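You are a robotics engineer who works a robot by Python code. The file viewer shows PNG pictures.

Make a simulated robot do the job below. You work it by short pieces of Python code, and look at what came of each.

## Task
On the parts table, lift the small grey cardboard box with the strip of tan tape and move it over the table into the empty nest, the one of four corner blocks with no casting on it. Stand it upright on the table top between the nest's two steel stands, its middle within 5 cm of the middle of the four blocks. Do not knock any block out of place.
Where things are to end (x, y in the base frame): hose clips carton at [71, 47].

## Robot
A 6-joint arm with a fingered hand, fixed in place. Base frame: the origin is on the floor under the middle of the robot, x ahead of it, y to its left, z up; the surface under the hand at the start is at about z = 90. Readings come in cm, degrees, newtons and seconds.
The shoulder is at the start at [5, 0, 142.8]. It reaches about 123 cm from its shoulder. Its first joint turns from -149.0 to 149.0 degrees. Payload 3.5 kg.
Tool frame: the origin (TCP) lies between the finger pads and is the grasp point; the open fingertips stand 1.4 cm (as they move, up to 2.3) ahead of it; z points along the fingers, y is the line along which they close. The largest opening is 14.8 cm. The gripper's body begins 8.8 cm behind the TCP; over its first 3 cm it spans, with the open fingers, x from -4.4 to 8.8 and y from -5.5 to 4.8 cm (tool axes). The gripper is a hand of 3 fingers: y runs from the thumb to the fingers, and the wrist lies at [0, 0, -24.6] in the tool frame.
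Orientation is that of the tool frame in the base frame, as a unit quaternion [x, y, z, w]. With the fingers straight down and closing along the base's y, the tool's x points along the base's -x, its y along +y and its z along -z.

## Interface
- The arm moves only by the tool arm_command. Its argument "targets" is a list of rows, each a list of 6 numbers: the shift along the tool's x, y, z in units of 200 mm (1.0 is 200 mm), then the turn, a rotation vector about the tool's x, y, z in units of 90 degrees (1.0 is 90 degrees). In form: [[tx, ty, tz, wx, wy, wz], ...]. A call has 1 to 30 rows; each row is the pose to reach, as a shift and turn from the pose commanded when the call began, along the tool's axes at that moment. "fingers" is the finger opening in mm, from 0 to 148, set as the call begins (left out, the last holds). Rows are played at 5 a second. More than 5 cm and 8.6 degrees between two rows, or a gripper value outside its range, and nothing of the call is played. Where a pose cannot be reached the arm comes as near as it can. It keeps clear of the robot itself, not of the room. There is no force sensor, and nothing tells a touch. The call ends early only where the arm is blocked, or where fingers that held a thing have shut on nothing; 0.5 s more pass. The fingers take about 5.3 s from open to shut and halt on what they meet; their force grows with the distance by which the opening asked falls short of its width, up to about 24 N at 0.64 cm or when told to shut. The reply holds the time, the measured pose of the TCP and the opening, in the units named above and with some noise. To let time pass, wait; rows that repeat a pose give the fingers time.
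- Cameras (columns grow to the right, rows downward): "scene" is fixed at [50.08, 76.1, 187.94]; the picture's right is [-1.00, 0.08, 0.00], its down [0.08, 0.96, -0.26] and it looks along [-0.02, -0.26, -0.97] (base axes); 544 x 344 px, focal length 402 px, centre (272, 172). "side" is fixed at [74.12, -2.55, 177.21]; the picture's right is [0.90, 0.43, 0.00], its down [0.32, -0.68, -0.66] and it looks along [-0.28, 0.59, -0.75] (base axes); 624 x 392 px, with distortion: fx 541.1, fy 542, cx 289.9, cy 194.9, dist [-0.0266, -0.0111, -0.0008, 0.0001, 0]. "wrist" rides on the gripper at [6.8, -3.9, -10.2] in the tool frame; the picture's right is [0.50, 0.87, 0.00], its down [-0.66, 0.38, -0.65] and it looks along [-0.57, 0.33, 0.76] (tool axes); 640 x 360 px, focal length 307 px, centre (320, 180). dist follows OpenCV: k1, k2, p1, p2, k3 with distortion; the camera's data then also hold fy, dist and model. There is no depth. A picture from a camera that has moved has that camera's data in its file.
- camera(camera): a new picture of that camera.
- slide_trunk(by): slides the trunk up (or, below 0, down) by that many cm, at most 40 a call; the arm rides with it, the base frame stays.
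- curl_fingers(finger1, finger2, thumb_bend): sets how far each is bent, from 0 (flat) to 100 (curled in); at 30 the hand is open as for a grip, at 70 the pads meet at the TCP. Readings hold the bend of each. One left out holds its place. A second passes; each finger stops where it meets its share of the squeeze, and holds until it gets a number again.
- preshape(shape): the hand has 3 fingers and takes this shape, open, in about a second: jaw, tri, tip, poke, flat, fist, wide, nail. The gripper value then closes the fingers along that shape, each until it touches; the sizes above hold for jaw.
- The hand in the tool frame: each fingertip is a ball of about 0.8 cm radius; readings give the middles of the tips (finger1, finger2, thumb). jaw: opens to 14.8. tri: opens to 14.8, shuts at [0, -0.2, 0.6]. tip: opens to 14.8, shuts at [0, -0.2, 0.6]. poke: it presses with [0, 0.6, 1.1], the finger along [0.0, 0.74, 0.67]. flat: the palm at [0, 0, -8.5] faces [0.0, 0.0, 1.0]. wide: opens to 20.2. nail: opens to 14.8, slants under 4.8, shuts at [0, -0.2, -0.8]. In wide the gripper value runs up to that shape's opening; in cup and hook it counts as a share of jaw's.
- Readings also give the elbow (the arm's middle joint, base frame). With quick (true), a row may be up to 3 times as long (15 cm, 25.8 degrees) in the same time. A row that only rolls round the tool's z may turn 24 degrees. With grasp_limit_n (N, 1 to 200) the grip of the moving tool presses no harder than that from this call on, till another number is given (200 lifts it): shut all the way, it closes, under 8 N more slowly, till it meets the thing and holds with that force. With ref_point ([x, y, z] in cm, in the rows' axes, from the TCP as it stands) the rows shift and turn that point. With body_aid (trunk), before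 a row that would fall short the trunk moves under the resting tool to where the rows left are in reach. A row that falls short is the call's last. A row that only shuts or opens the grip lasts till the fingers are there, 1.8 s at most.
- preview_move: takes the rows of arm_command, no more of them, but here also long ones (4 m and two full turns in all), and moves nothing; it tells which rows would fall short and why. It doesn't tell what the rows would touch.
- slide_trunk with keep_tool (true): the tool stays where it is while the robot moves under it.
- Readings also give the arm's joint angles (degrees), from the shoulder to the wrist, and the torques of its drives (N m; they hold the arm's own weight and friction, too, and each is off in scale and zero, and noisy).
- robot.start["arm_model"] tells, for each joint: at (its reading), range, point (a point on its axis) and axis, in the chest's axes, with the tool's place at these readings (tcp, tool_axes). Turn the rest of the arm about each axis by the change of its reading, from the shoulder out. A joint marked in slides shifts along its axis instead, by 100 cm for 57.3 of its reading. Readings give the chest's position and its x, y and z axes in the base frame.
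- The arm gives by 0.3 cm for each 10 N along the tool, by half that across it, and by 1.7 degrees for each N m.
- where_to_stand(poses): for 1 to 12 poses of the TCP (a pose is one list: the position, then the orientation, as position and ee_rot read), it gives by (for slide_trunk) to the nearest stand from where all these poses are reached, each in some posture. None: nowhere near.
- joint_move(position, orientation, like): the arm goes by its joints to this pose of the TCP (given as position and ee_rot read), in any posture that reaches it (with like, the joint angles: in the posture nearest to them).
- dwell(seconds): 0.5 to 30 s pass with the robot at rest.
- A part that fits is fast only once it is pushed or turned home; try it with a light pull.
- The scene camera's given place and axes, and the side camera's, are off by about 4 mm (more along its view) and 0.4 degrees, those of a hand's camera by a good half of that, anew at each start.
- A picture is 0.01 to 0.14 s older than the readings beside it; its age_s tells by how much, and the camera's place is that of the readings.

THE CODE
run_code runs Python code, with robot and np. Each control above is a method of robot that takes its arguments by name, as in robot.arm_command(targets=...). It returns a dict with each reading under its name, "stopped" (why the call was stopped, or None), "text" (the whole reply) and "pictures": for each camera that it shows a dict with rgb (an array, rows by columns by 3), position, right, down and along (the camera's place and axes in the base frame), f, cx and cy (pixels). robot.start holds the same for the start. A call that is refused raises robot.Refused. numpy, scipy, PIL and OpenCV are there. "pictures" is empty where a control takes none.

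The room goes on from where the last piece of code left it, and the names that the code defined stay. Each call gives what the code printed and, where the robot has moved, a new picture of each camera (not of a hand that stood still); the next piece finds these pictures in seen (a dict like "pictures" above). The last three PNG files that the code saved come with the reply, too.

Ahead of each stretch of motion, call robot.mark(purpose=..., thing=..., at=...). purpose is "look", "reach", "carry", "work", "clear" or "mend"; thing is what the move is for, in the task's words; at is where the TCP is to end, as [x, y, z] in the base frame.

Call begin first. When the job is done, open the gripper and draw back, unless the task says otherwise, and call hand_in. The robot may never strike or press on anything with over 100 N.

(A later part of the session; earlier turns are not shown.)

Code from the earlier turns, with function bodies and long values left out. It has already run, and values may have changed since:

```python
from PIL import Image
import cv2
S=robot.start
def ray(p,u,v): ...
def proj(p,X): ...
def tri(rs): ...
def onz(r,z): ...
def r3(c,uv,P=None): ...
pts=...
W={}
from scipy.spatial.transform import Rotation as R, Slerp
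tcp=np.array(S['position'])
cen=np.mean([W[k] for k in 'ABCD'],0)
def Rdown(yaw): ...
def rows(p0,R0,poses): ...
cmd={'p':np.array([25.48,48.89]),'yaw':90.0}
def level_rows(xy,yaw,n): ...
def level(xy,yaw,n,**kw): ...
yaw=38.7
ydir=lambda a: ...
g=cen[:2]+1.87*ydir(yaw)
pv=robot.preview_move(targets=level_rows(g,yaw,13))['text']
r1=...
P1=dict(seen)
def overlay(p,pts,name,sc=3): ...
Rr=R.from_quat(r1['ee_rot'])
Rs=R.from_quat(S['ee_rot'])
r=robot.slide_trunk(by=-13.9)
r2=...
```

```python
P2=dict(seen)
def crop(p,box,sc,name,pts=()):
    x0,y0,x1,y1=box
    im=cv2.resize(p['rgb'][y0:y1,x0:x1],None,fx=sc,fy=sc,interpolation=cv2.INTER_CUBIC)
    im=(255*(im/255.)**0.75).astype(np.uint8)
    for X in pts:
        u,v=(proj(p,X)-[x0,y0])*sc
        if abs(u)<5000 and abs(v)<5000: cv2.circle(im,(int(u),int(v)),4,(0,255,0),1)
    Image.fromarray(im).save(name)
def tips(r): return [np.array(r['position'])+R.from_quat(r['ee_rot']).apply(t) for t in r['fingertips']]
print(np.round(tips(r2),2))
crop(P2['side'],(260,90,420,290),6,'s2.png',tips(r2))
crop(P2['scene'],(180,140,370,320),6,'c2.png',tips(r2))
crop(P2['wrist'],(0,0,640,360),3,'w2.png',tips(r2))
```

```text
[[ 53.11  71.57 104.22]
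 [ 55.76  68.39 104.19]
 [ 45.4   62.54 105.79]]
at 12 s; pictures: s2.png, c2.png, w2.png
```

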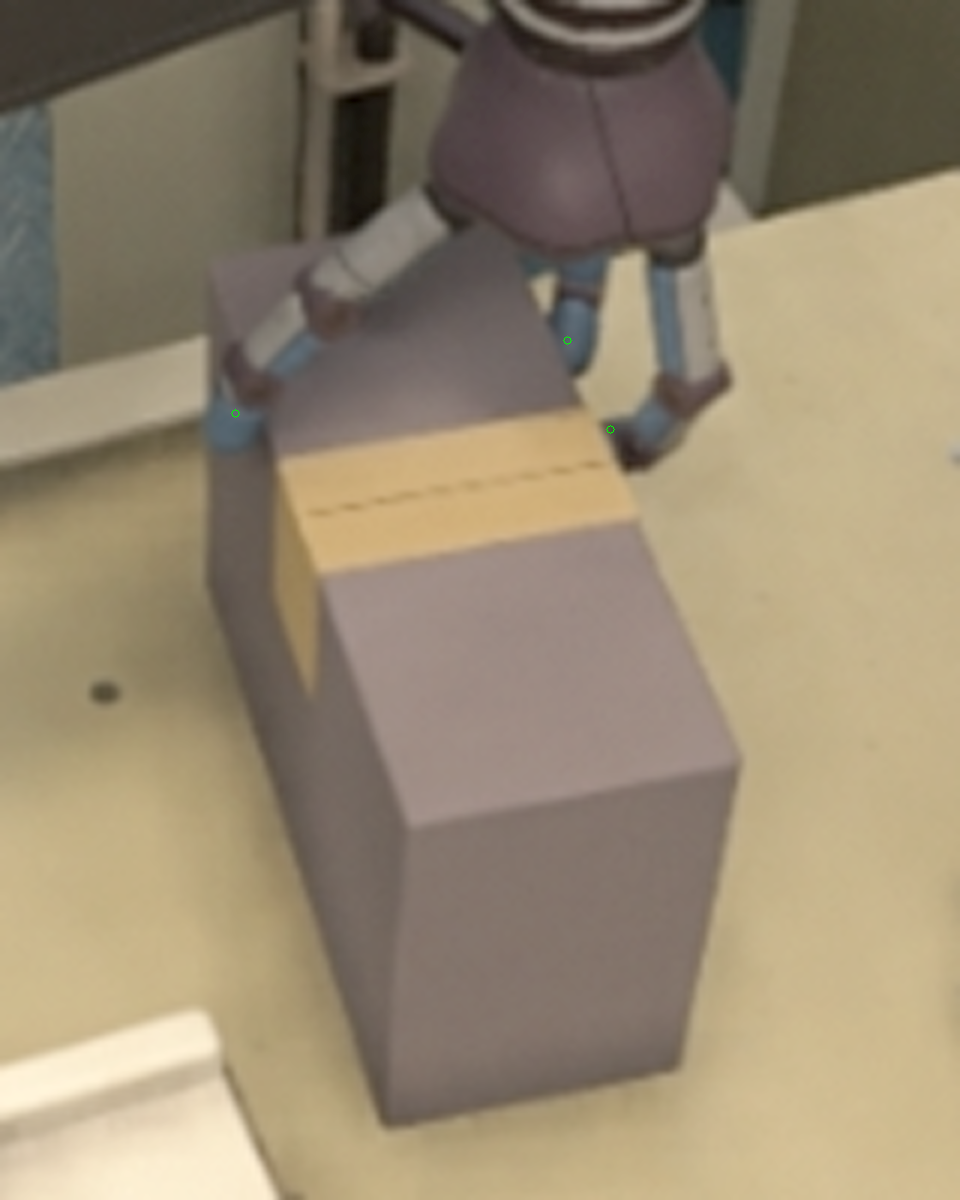

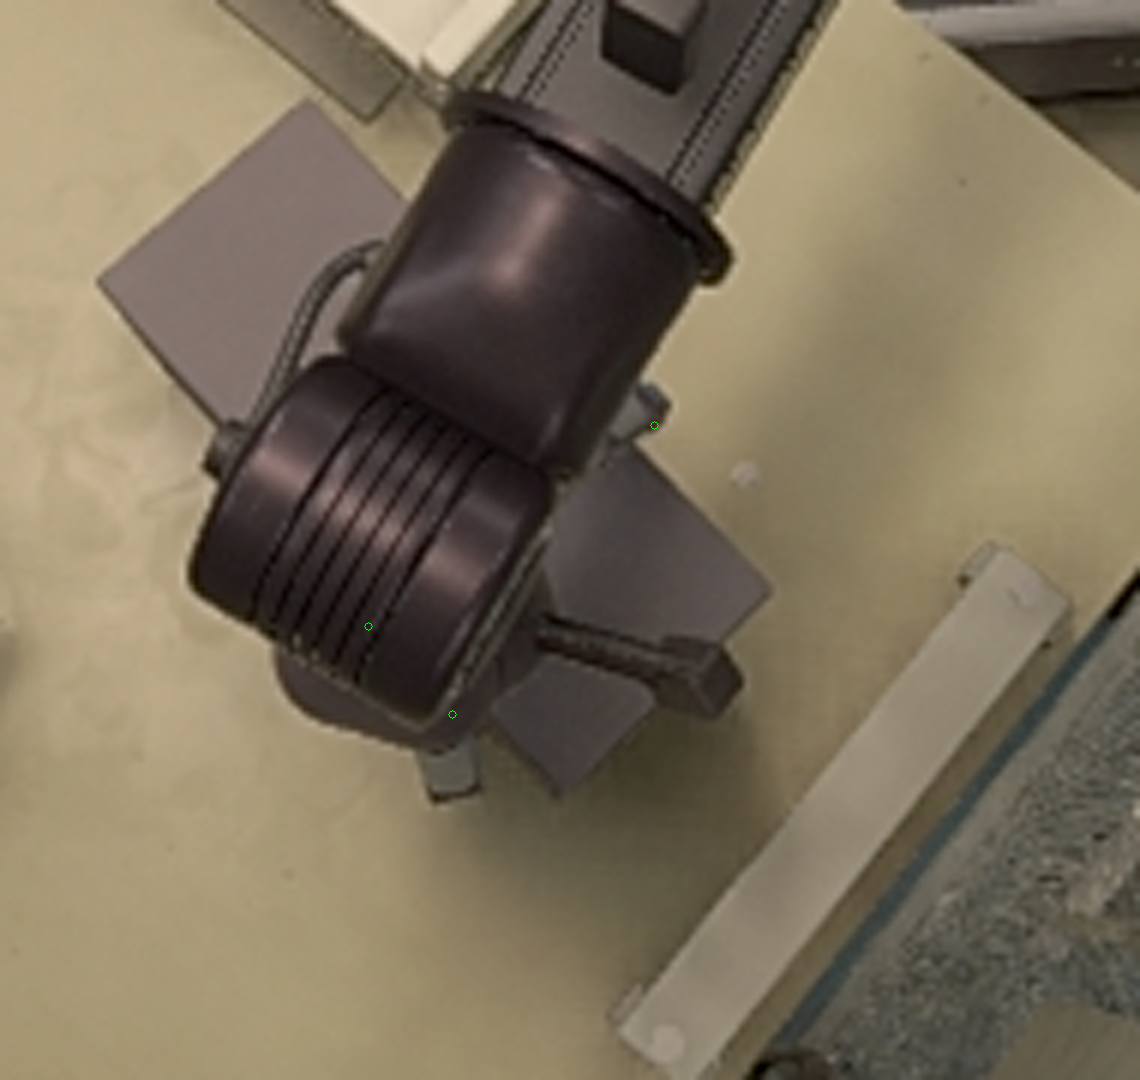

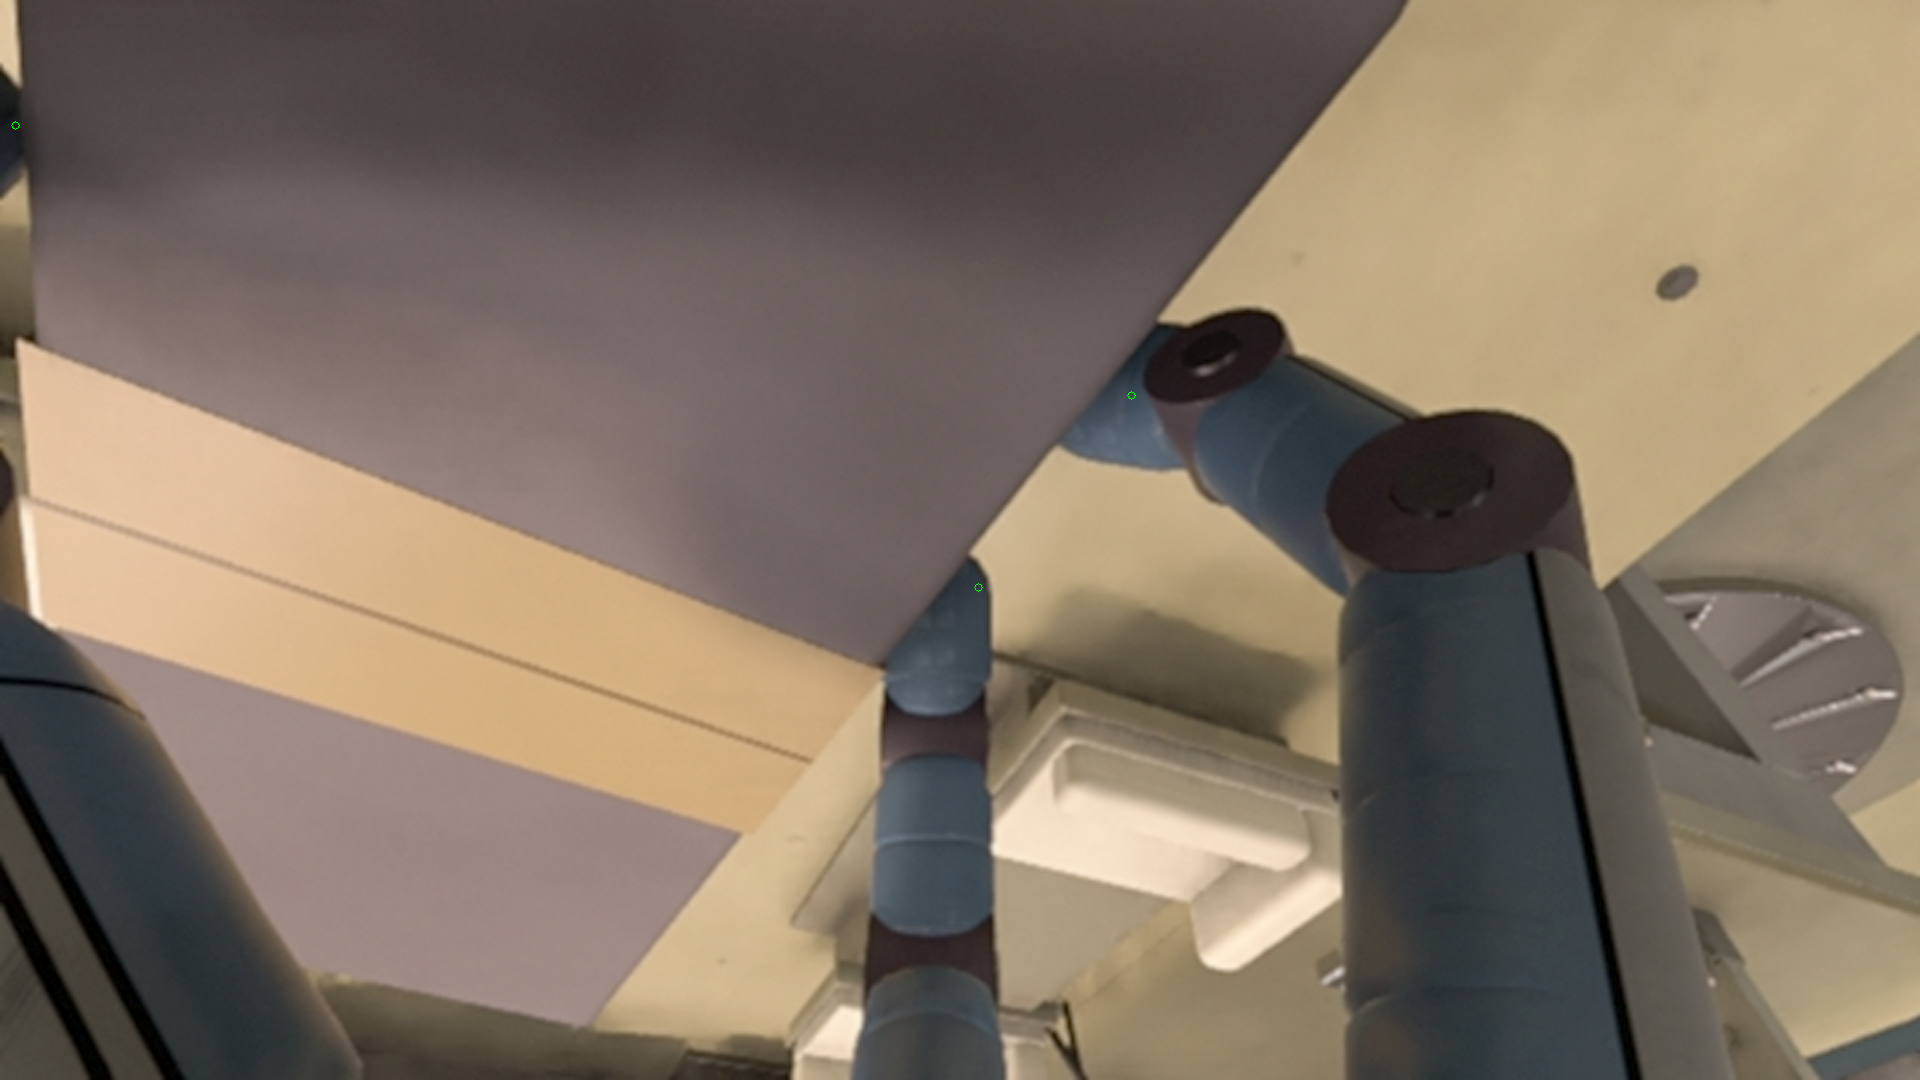

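```python
def rs(uv,P): return ray(P['side'],260+uv[0]/6,90+uv[1]/6)
def rc(uv,P): return ray(P['scene'],180+uv[0]/6,140+uv[1]/6)
R2=R.from_quat(r2['ee_rot']);T2=lambda X:R2.inv().apply(X-np.array(r2['position'])).round(2)
W2={}
for k,a,b in [('A',(411,828),(308,97)),('B',(741,760),(96,283)),('D',(210,262),(774,591))]:
    X,e=tri([rs(a,P2),rc(b,P2)]);W2[k]=X
    X0,_=tri([r3('side',pts[k]['side']),r3('scene',pts[k]['scene'])])
    print(k,X.round(2),e,T2(X),'before',X0.round(2),T2(X0))
X=onz(rc((559,800),P2),106);print('C',X,T2(X))
for k,a in [('Ab',(388,1128)),('Bb',(679,1068)),('Db',(206,583))]:
    X=onz(rs(a,P2),90.2);print(k,X.round(2),T2(X))
for k,a in [('Ab0',(996,758)),('Bb0',(1136,733))]:
    X=onz(r3('side',a),90.2);print(k,X.round(2),T2(X))
for uv in [(20,0),(35,340),(1408,5),(590,1025),(22,497),(812,761)]:
    print(uv,T2(onz(r3('wrist',uv,P2),106.1)))
```

```text
A [ 56.59  49.78 105.99] [0.02, 0.02] [-17.04  -9.74  -1.2 ] before [ 55.67  55.53 106.11] [-11.98  -6.84  -1.33]
B [ 64.21  55.94 106.07] [0.15, 0.15] [-17.03   0.05  -1.27] before [ 63.16  61.66 106.24] [-11.92   2.84  -1.45]
D [ 41.86  68.46 105.8 ] [0.06, 0.06] [ 6.76 -9.46 -1.05] before [ 40.96  74.04 105.95] [11.66 -6.66 -1.2 ]
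C [ 49.73122508  74.7106303  106.        ] [ 6.67  0.59 -1.24]
Ab [56.57 50.11 90.2 ] [-16.73  -9.56  14.59]
Bb [64.1  56.11 90.2 ] [-16.8    0.07  14.6 ]
Db [41.75 68.49 90.2 ] [ 6.88 -9.55 14.55]
Ab0 [55.62 56.06 90.2 ] [-11.51  -6.56  14.59]
Bb0 [63.22 61.84 90.2 ] [-11.79   2.98  14.59]
(20, 0) [  1.37 -10.09  -1.34]
(35, 340) [ -2.36 -10.21  -1.33]
(1408, 5) [ 7.15  0.02 -1.34]
(590, 1025) [-17.07  -0.3   -1.3 ]
(22, 497) [ -4.98 -10.5   -1.33]
(812, 761) [-5.09 -0.   -1.32]
at 12 s; pictures: none, as the robot has not moved
```

```python
g2=g+Rdown(yaw).apply([-5.1,-2.7,0])[:2];print(g2)
robot.mark(purpose='mend',thing='small grey cardboard box',at=[g2[0],g2[1],104.8])
r3_=robot.curl_fingers(finger1=30,finger2=30);print(r3_['text'])
```

```text
[54.52581138 63.43779433]
clock: 14.0
position: [53.47, 69.08, 104.78]
ee_rot: [0.431, 0.902, 0.0, 0.001]
gripper_width: 14.66
shape: fingers
bend: [31.0, 31.0, 0.0]
fingertips: [[6.99, 4.01, 0.65], [-6.96, 4.04, 0.54], [-0.08, -10.43, -1.03]]
joint angles: [-55.0, 0.0, 12.0, 11.1, -0.1, -90.1, 16.1]
joint torques: [0.05, 0.02, 0.0, 0.03, 0.04, -0.05, 0.0]
elbow: [48.0, 61.07, 128.89]
trunk travel left (down, up): [-80.4, 16.6]
chest position: [0.02, -0.02, 129.32]
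chest axes: [[1.0, 0.0, 0.0], [0.0, 1.0, -0.0002], [0.0, 0.0002, 1.0]]
at 14 s; pictures: scene, wrist, side
```

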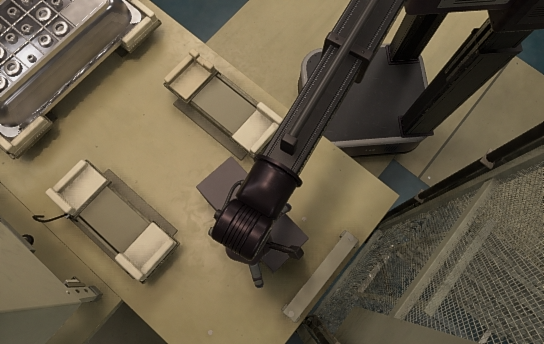

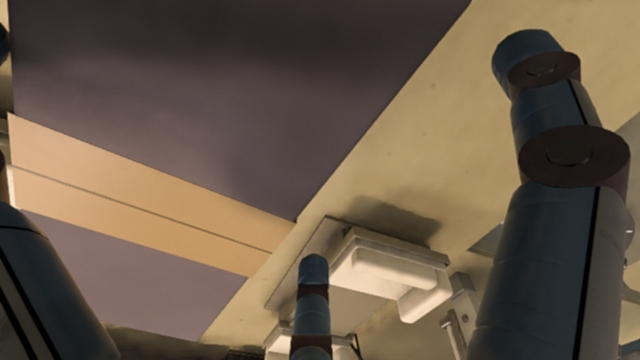

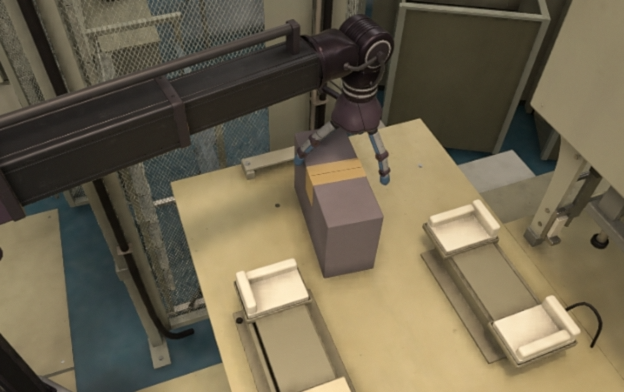

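```python
g2=g+Rdown(yaw).apply([-5.05,-2.65,0])[:2];yaw2=37.9
robot.mark(purpose='mend',thing='small grey cardboard box',at=[g2[0],g2[1],104.8])
r4=level(g2,yaw2,4)
P4={c:robot.camera(camera=c)['pictures'][c] for c in ['side','wrist','scene']}
crop(P4['side'],(260,90,420,290),6,'s4.png',tips(r4))
crop(P4['wrist'],(0,0,640,360),3,'w4.png',tips(r4))
```

```text
clock: 15.5
position: [54.49, 63.41, 104.8]
ee_rot: [0.438, 0.899, -0.001, 0.001]
gripper_width: 14.73
shape: fingers
bend: [30.0, 29.0, 0.0]
fingertips: [[7.15, 4.05, 0.55], [-7.11, 4.24, 0.65], [-0.08, -10.43, -1.03]]
joint angles: [-52.0, 0.0, 10.9, 10.0, -0.1, -90.1, 14.0]
joint torques: [-0.15, 0.02, -0.46, -0.39, -0.08, -0.22, 0.04]
elbow: [48.28, 55.63, 129.05]
joints allow a turn about the tool's z of: [150.0, -180.0]
trunk travel left (down, up): [-80.4, 16.6]
chest position: [0.02, -0.02, 129.32]
chest axes: [[1.0, 0.0001, 0.0], [-0.0001, 1.0, -0.0002], [0.0, 0.0002, 1.0]]
at 16 s; pictures: scene, wrist, side, s4.png, w4.png
```

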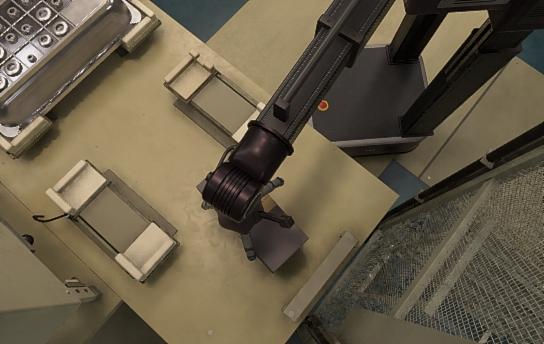

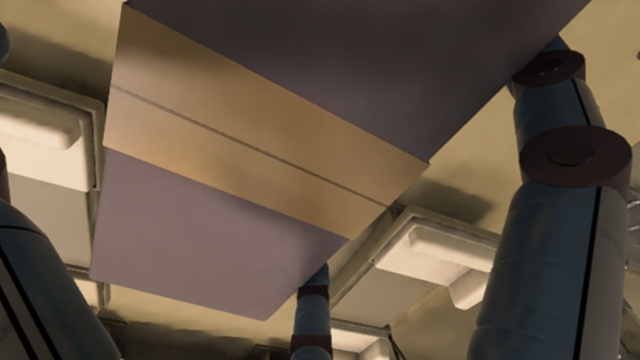

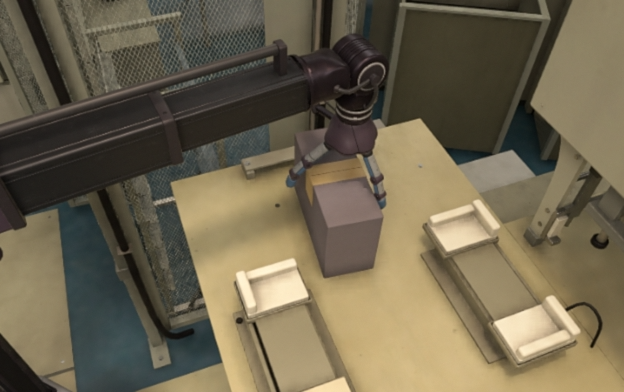

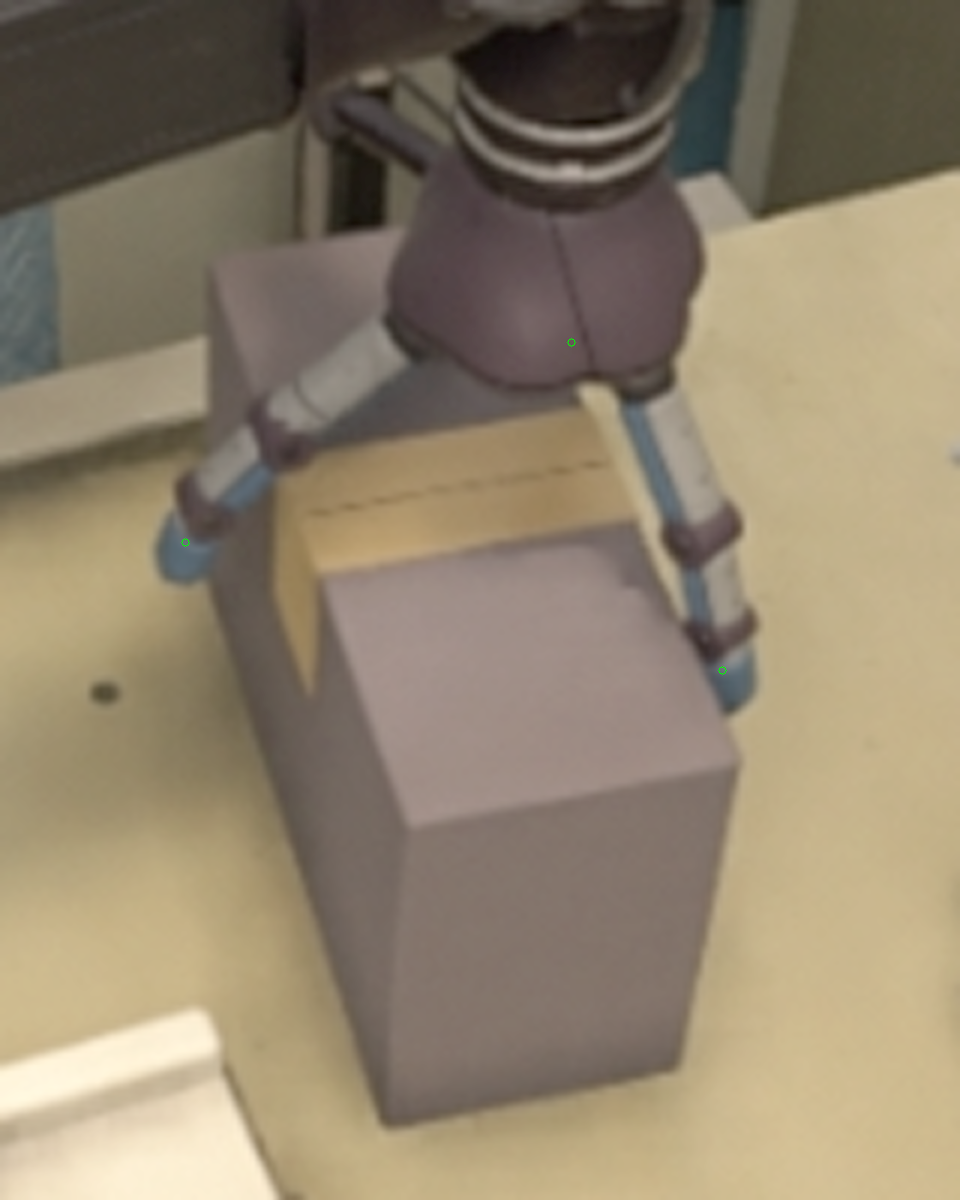

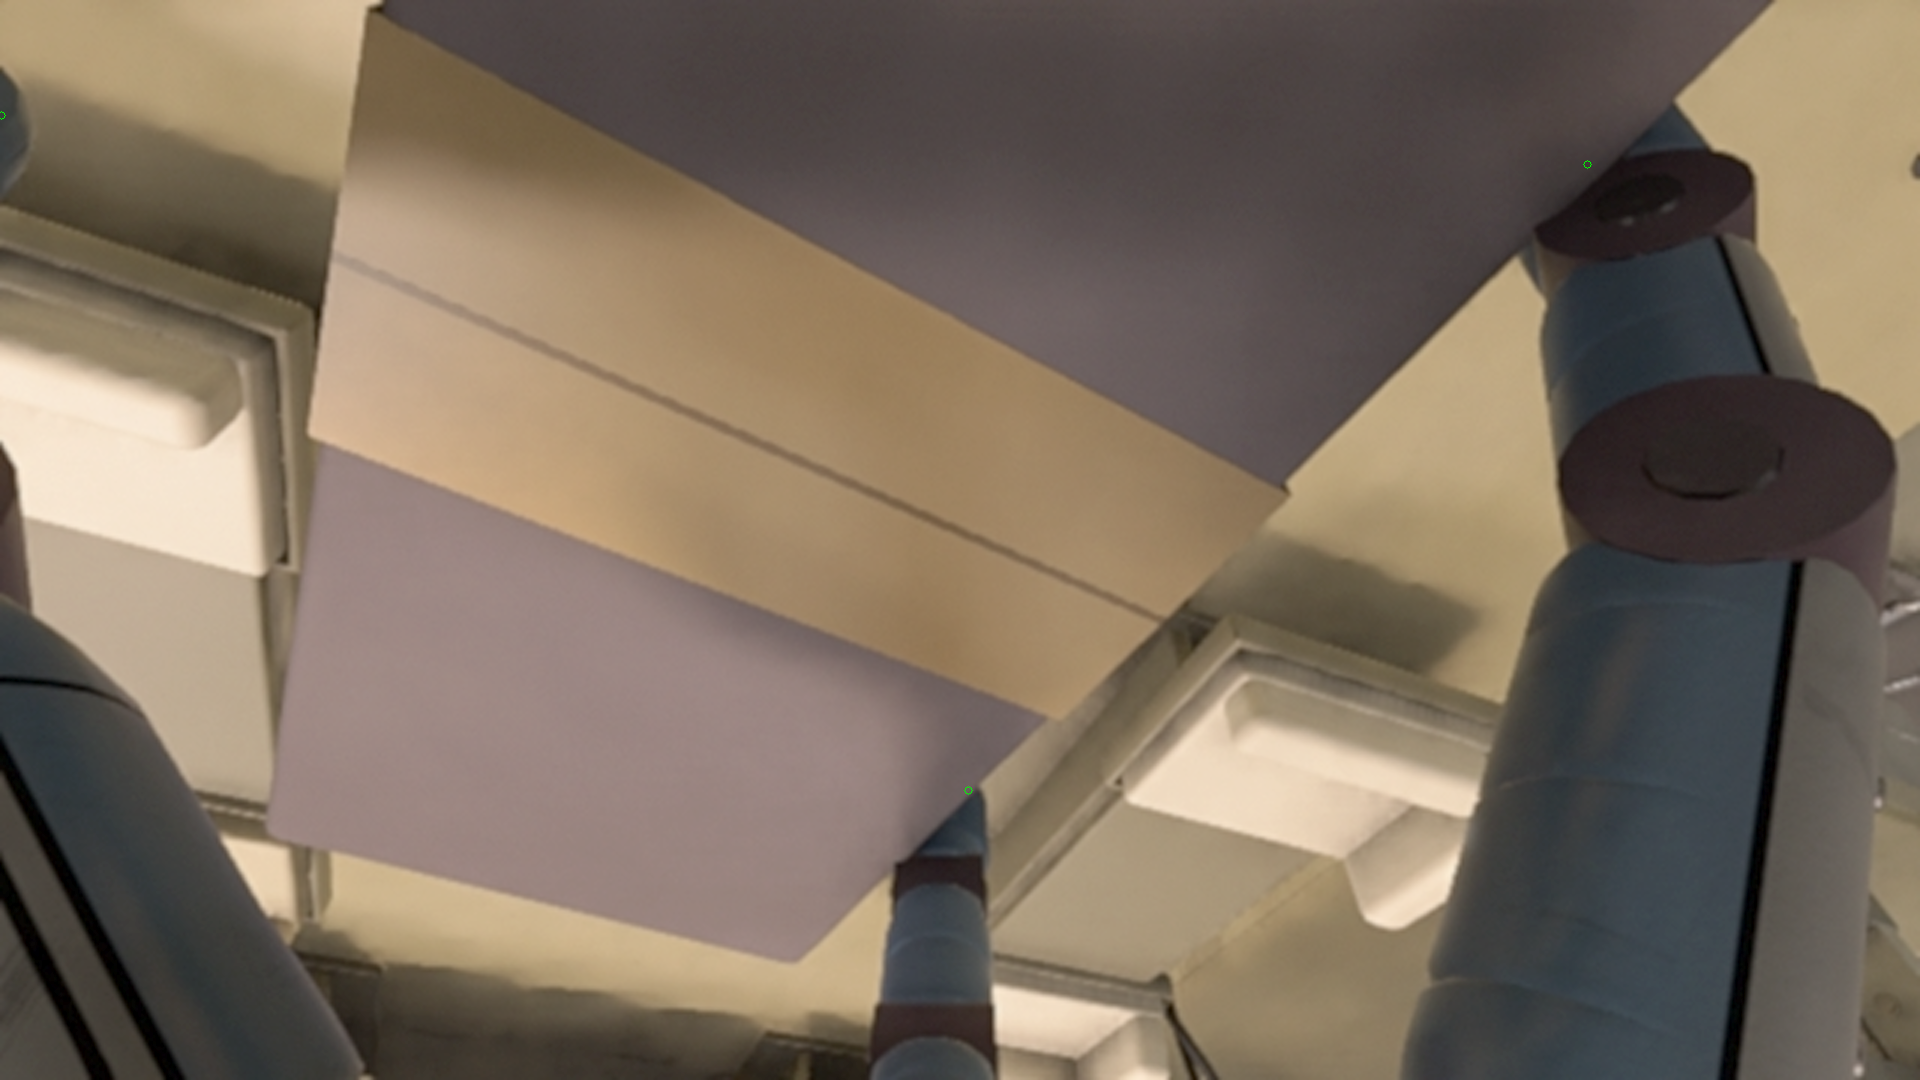

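```python
robot.mark(purpose='reach',thing='small grey cardboard box',at=[g2[0],g2[1],104.8])
r5=robot.curl_fingers(finger1=35,finger2=35,thumb_bend=45);print(r5['text'])
def snap(r,n):
    P={c:robot.camera(camera=c)['pictures'][c] for c in ['side','wrist','scene']}
    return P
P5=snap(r5,5)
crop(P5['side'],(260,90,420,290),6,'s5.png',tips(r5))
crop(P5['wrist'],(0,0,640,360),3,'w5.png',tips(r5))
```

```text
clock: 17.0
position: [54.62, 63.39, 104.78]
ee_rot: [0.437, 0.9, 0.0, 0.002]
gripper_width: 11.39
shape: fingers
bend: [36.0, 36.0, 34.0]
fingertips: [[6.21, 3.61, 0.6], [-6.08, 3.61, 0.76], [0.01, -7.71, 0.63]]
joint angles: [-52.1, 0.0, 10.9, 10.0, -0.2, -89.9, 13.9]
joint torques: [-0.67, 0.01, -2.63, -2.65, 0.19, -0.7, 0.06]
elbow: [48.42, 55.58, 128.93]
trunk travel left (down, up): [-80.4, 16.6]
chest position: [0.03, -0.01, 129.32]
chest axes: [[1.0, -0.0001, -0.0001], [0.0001, 1.0, -0.0003], [0.0001, 0.0003, 1.0]]
at 17 s; pictures: scene, wrist, side, s5.png, w5.png
```

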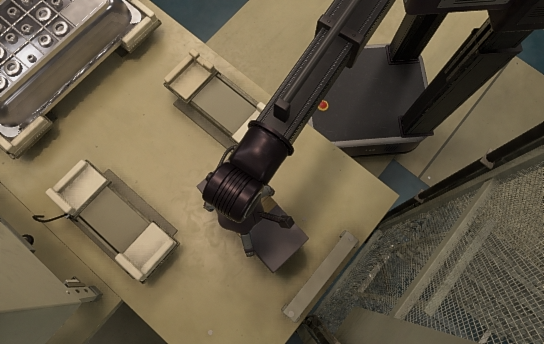

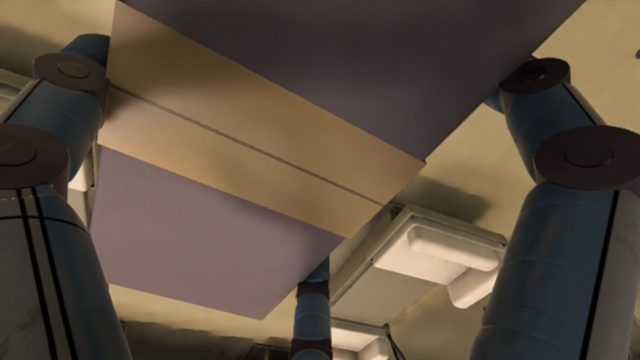

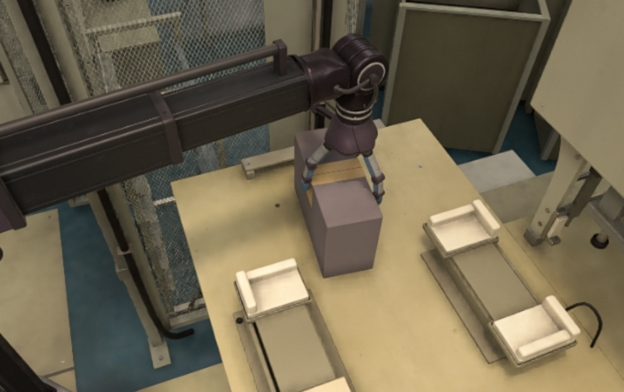

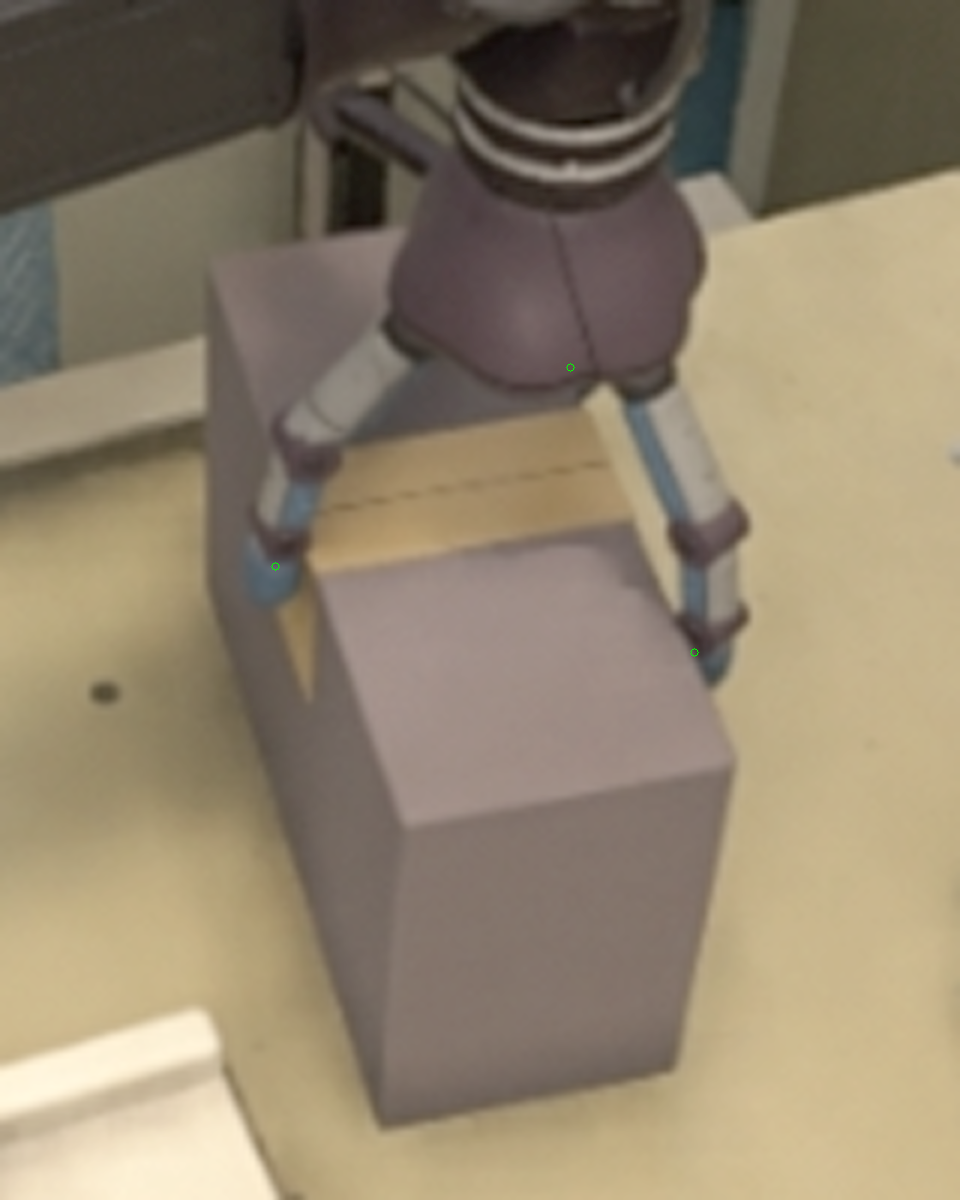

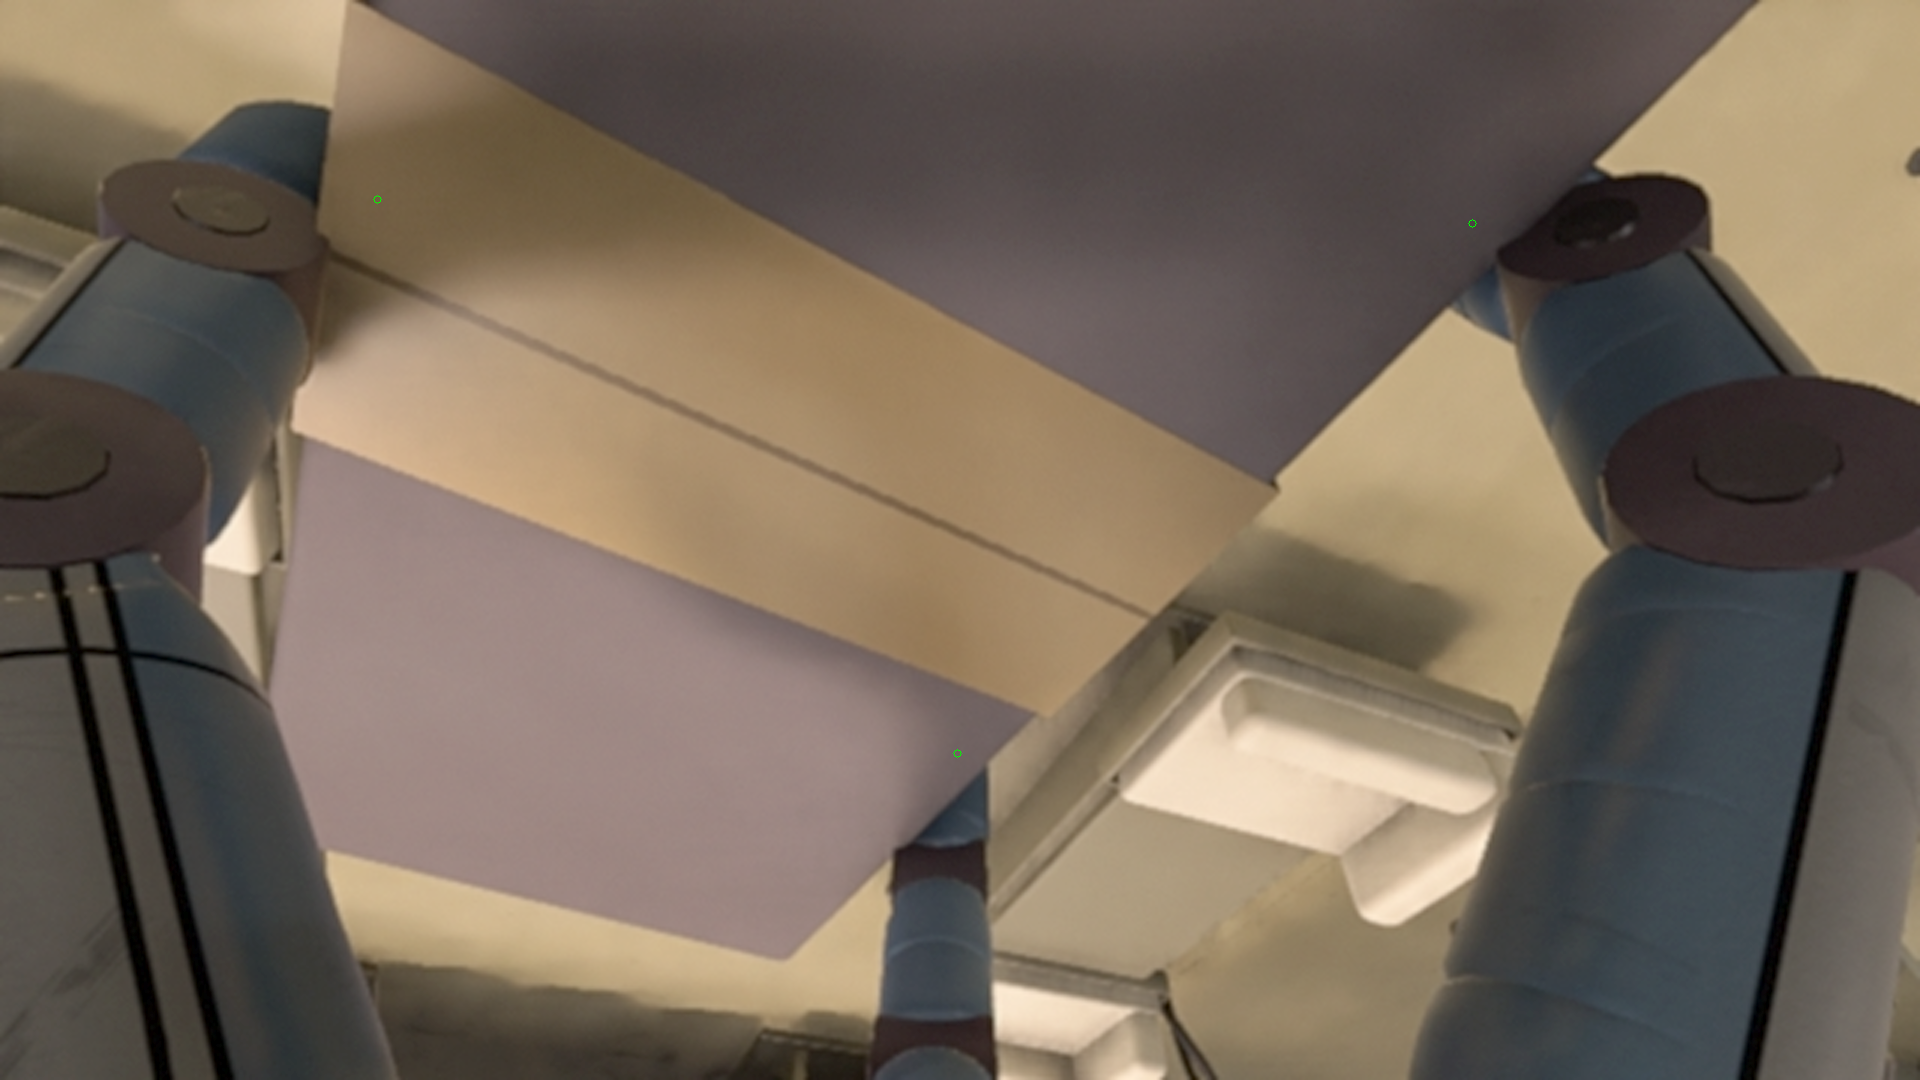

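```python
robot.mark(purpose='carry',thing='small grey cardboard box',at=[g2[0],g2[1],110.8])
r6=robot.slide_trunk(by=6);print(r6['text'])
P6=snap(r6,6)
crop(P6['side'],(260,70,420,290),6,'s6.png',tips(r6))
crop(P6['wrist'],(0,0,640,360),3,'w6.png',tips(r6))
```

```text
clock: 18.2
position: [54.51, 63.33, 110.78]
ee_rot: [0.438, 0.899, -0.001, 0.0]
gripper_width: 11.12
shape: fingers
bend: [35.0, 35.0, 35.0]
fingertips: [[6.33, 3.69, 0.57], [-6.37, 3.66, 0.61], [-0.04, -7.34, 0.73]]
joint angles: [-52.0, 0.0, 10.9, 10.0, -0.1, -90.1, 14.0]
joint torques: [0.49, 0.02, 0.44, 0.37, 0.0, -0.01, -0.02]
elbow: [48.37, 55.42, 135.0]
trunk travel left (down, up): [-86.4, 10.6]
chest position: [0.09, 0.03, 135.33]
chest axes: [[1.0, 0.0, 0.0001], [0.0, 1.0, 0.0], [-0.0001, 0.0, 1.0]]
at 18 s; pictures: scene, wrist, side, s6.png, w6.png
```

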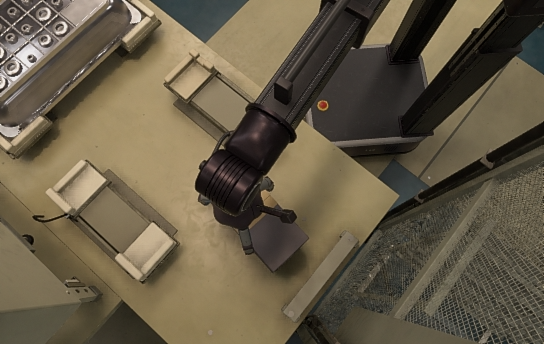

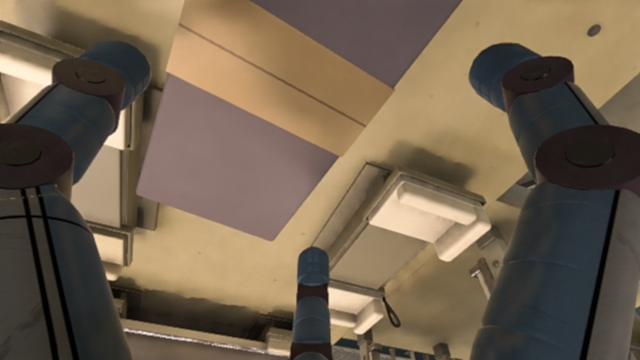

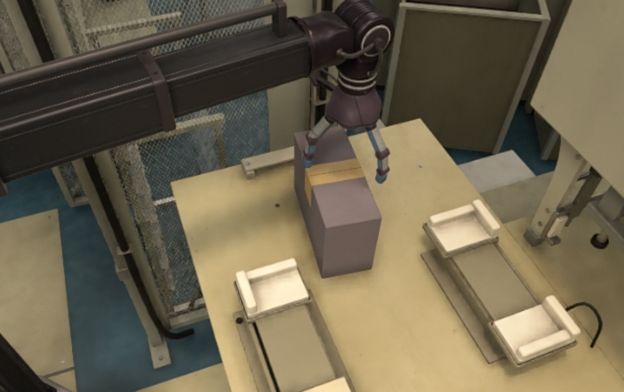

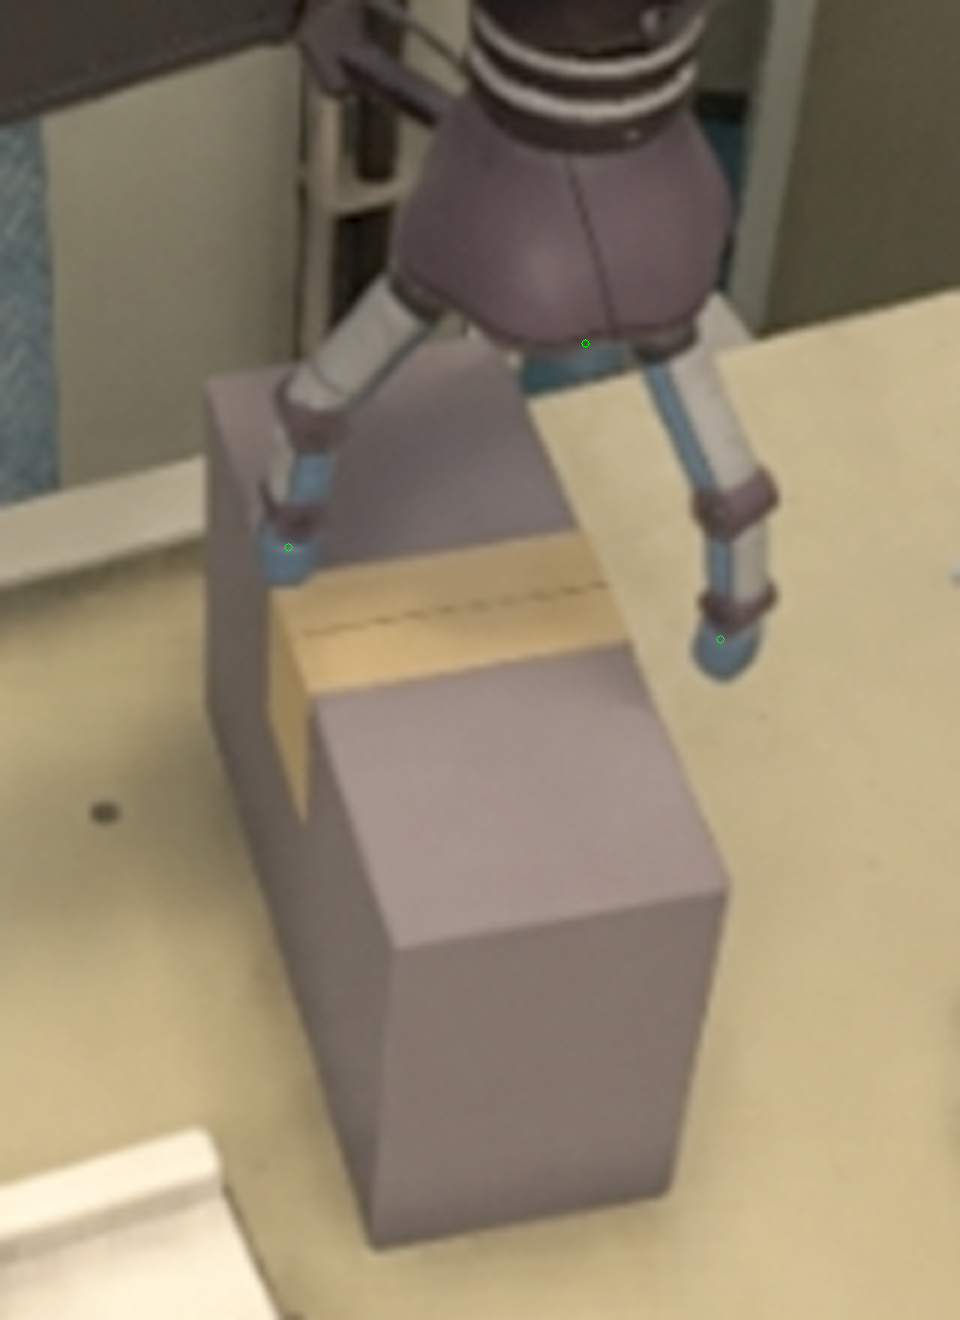

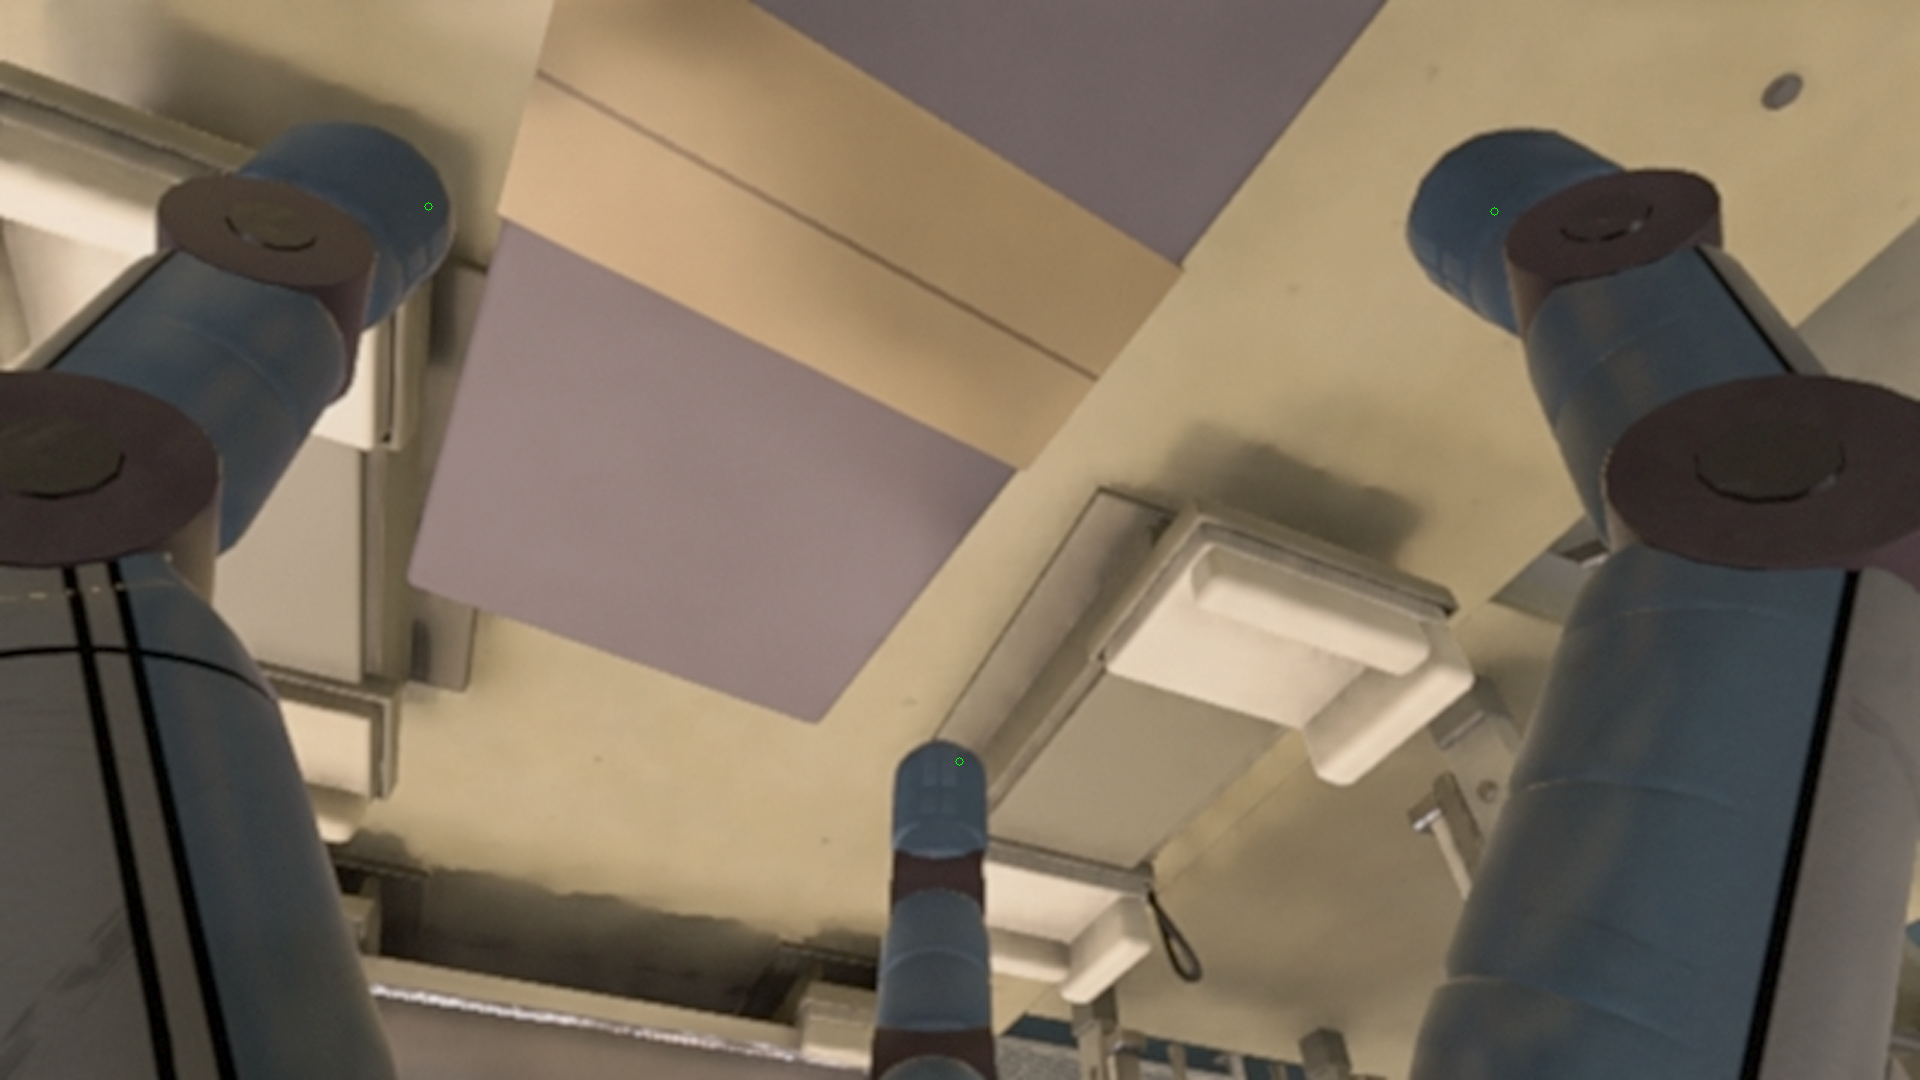

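```python
rr=robot.camera(camera='wrist');print(rr['text'])
def intool(P,r,uv,z=106.1):
    return R.from_quat(r['ee_rot']).inv().apply(onz(r3('wrist',uv,P),z)-np.array(r['position'])).round(2)
obs=[('P1',P1,r1,[(711,-2),(1076,216),(553,396),(863,528)]),
('P4',P4,r4,[(333,254),(1163,620),(265,835),(795,964)]),
('P5',P5,r5,[(318,249),(1152,617),None,(785,962)]),
('P6',P6,r6,[(537,71),(1097,380),(407,582),(817,725)])]
for z in (106.1,106.3):
  for n,P,r,uvs in obs:
    print(n,[list(intool(P,r,uv,z)) for uv in uvs if uv])
for i in range(4):
    print(tri([r3('wrist',o[3][i],o[1]) for o in (obs[1],obs[3])]))
```

```text
taken
P1 [[np.float64(0.4), np.float64(-6.75), np.float64(12.49)], [np.float64(0.41), np.float64(2.82), np.float64(12.47)], [np.float64(-11.48), np.float64(-7.22), np.float64(12.5)], [np.float64(-11.47), np.float64(2.7), np.float64(12.49)]]
P4 [[np.float64(0.2), np.float64(-7.47), np.float64(-1.29)], [np.float64(0.21), np.float64(3.04), np.float64(-1.3)], [np.float64(-12.12), np.float64(-7.31), np.float64(-1.26)], [np.float64(-12.0), np.float64(2.81), np.float64(-1.27)]]
P5 [[np.float64(0.45), np.float64(-7.45), np.float64(-1.33)], [np.float64(0.4), np.float64(2.95), np.float64(-1.32)], [np.float64(-11.78), np.float64(2.69), np.float64(-1.27)]]
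P6 [[np.float64(0.45), np.float64(-7.52), np.float64(4.69)], [np.float64(0.29), np.float64(2.79), np.float64(4.67)], [np.float64(-11.69), np.float64(-7.54), np.float64(4.7)], [np.float64(-11.79), np.float64(2.51), np.float64(4.69)]]
P1 [[np.float64(0.46), np.float64(-6.73), np.float64(12.29)], [np.float64(0.46), np.float64(2.76), np.float64(12.27)], [np.float64(-11.32), np.float64(-7.2), np.float64(12.3)], [np.float64(-11.31), np.float64(2.64), np.float64(12.29)]]
P4 [[np.float64(0.35), np.float64(-7.39), np.float64(-1.49)], [np.float64(0.36), np.float64(2.89), np.float64(-1.5)], [np.float64(-11.7), np.float64(-7.23), np.float64(-1.46)], [np.float64(-11.58), np.float64(2.66), np.float64(-1.47)]]
P5 [[np.float64(0.59), np.float64(-7.36), np.float64(-1.54)], [np.float64(0.55), np.float64(2.79), np.float64(-1.52)], [np.float64(-11.35), np.float64(2.54), np.float64(-1.47)]]
P6 [[np.float64(0.54), np.float64(-7.48), np.float64(4.49)], [np.float64(0.38), np.float64(2.7), np.float64(4.47)], [np.float64(-11.44), np.float64(-7.5), np.float64(4.5)], [np.float64(-11.54), np.float64(2.43), np.float64(4.49)]]
(array([ 48.36339132,  59.20236747, 106.40202993]), [0.08, 0.08])
(array([ 56.22283419,  65.40600552, 106.59127855]), [0.1, 0.1])
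(array([ 55.69726913,  49.9735104 , 106.46969925]), [0.17, 0.17])
(array([ 63.50380012,  55.91052518, 106.38409659]), [0.14, 0.14])
at 18 s; pictures: none, as the robot has not moved
```

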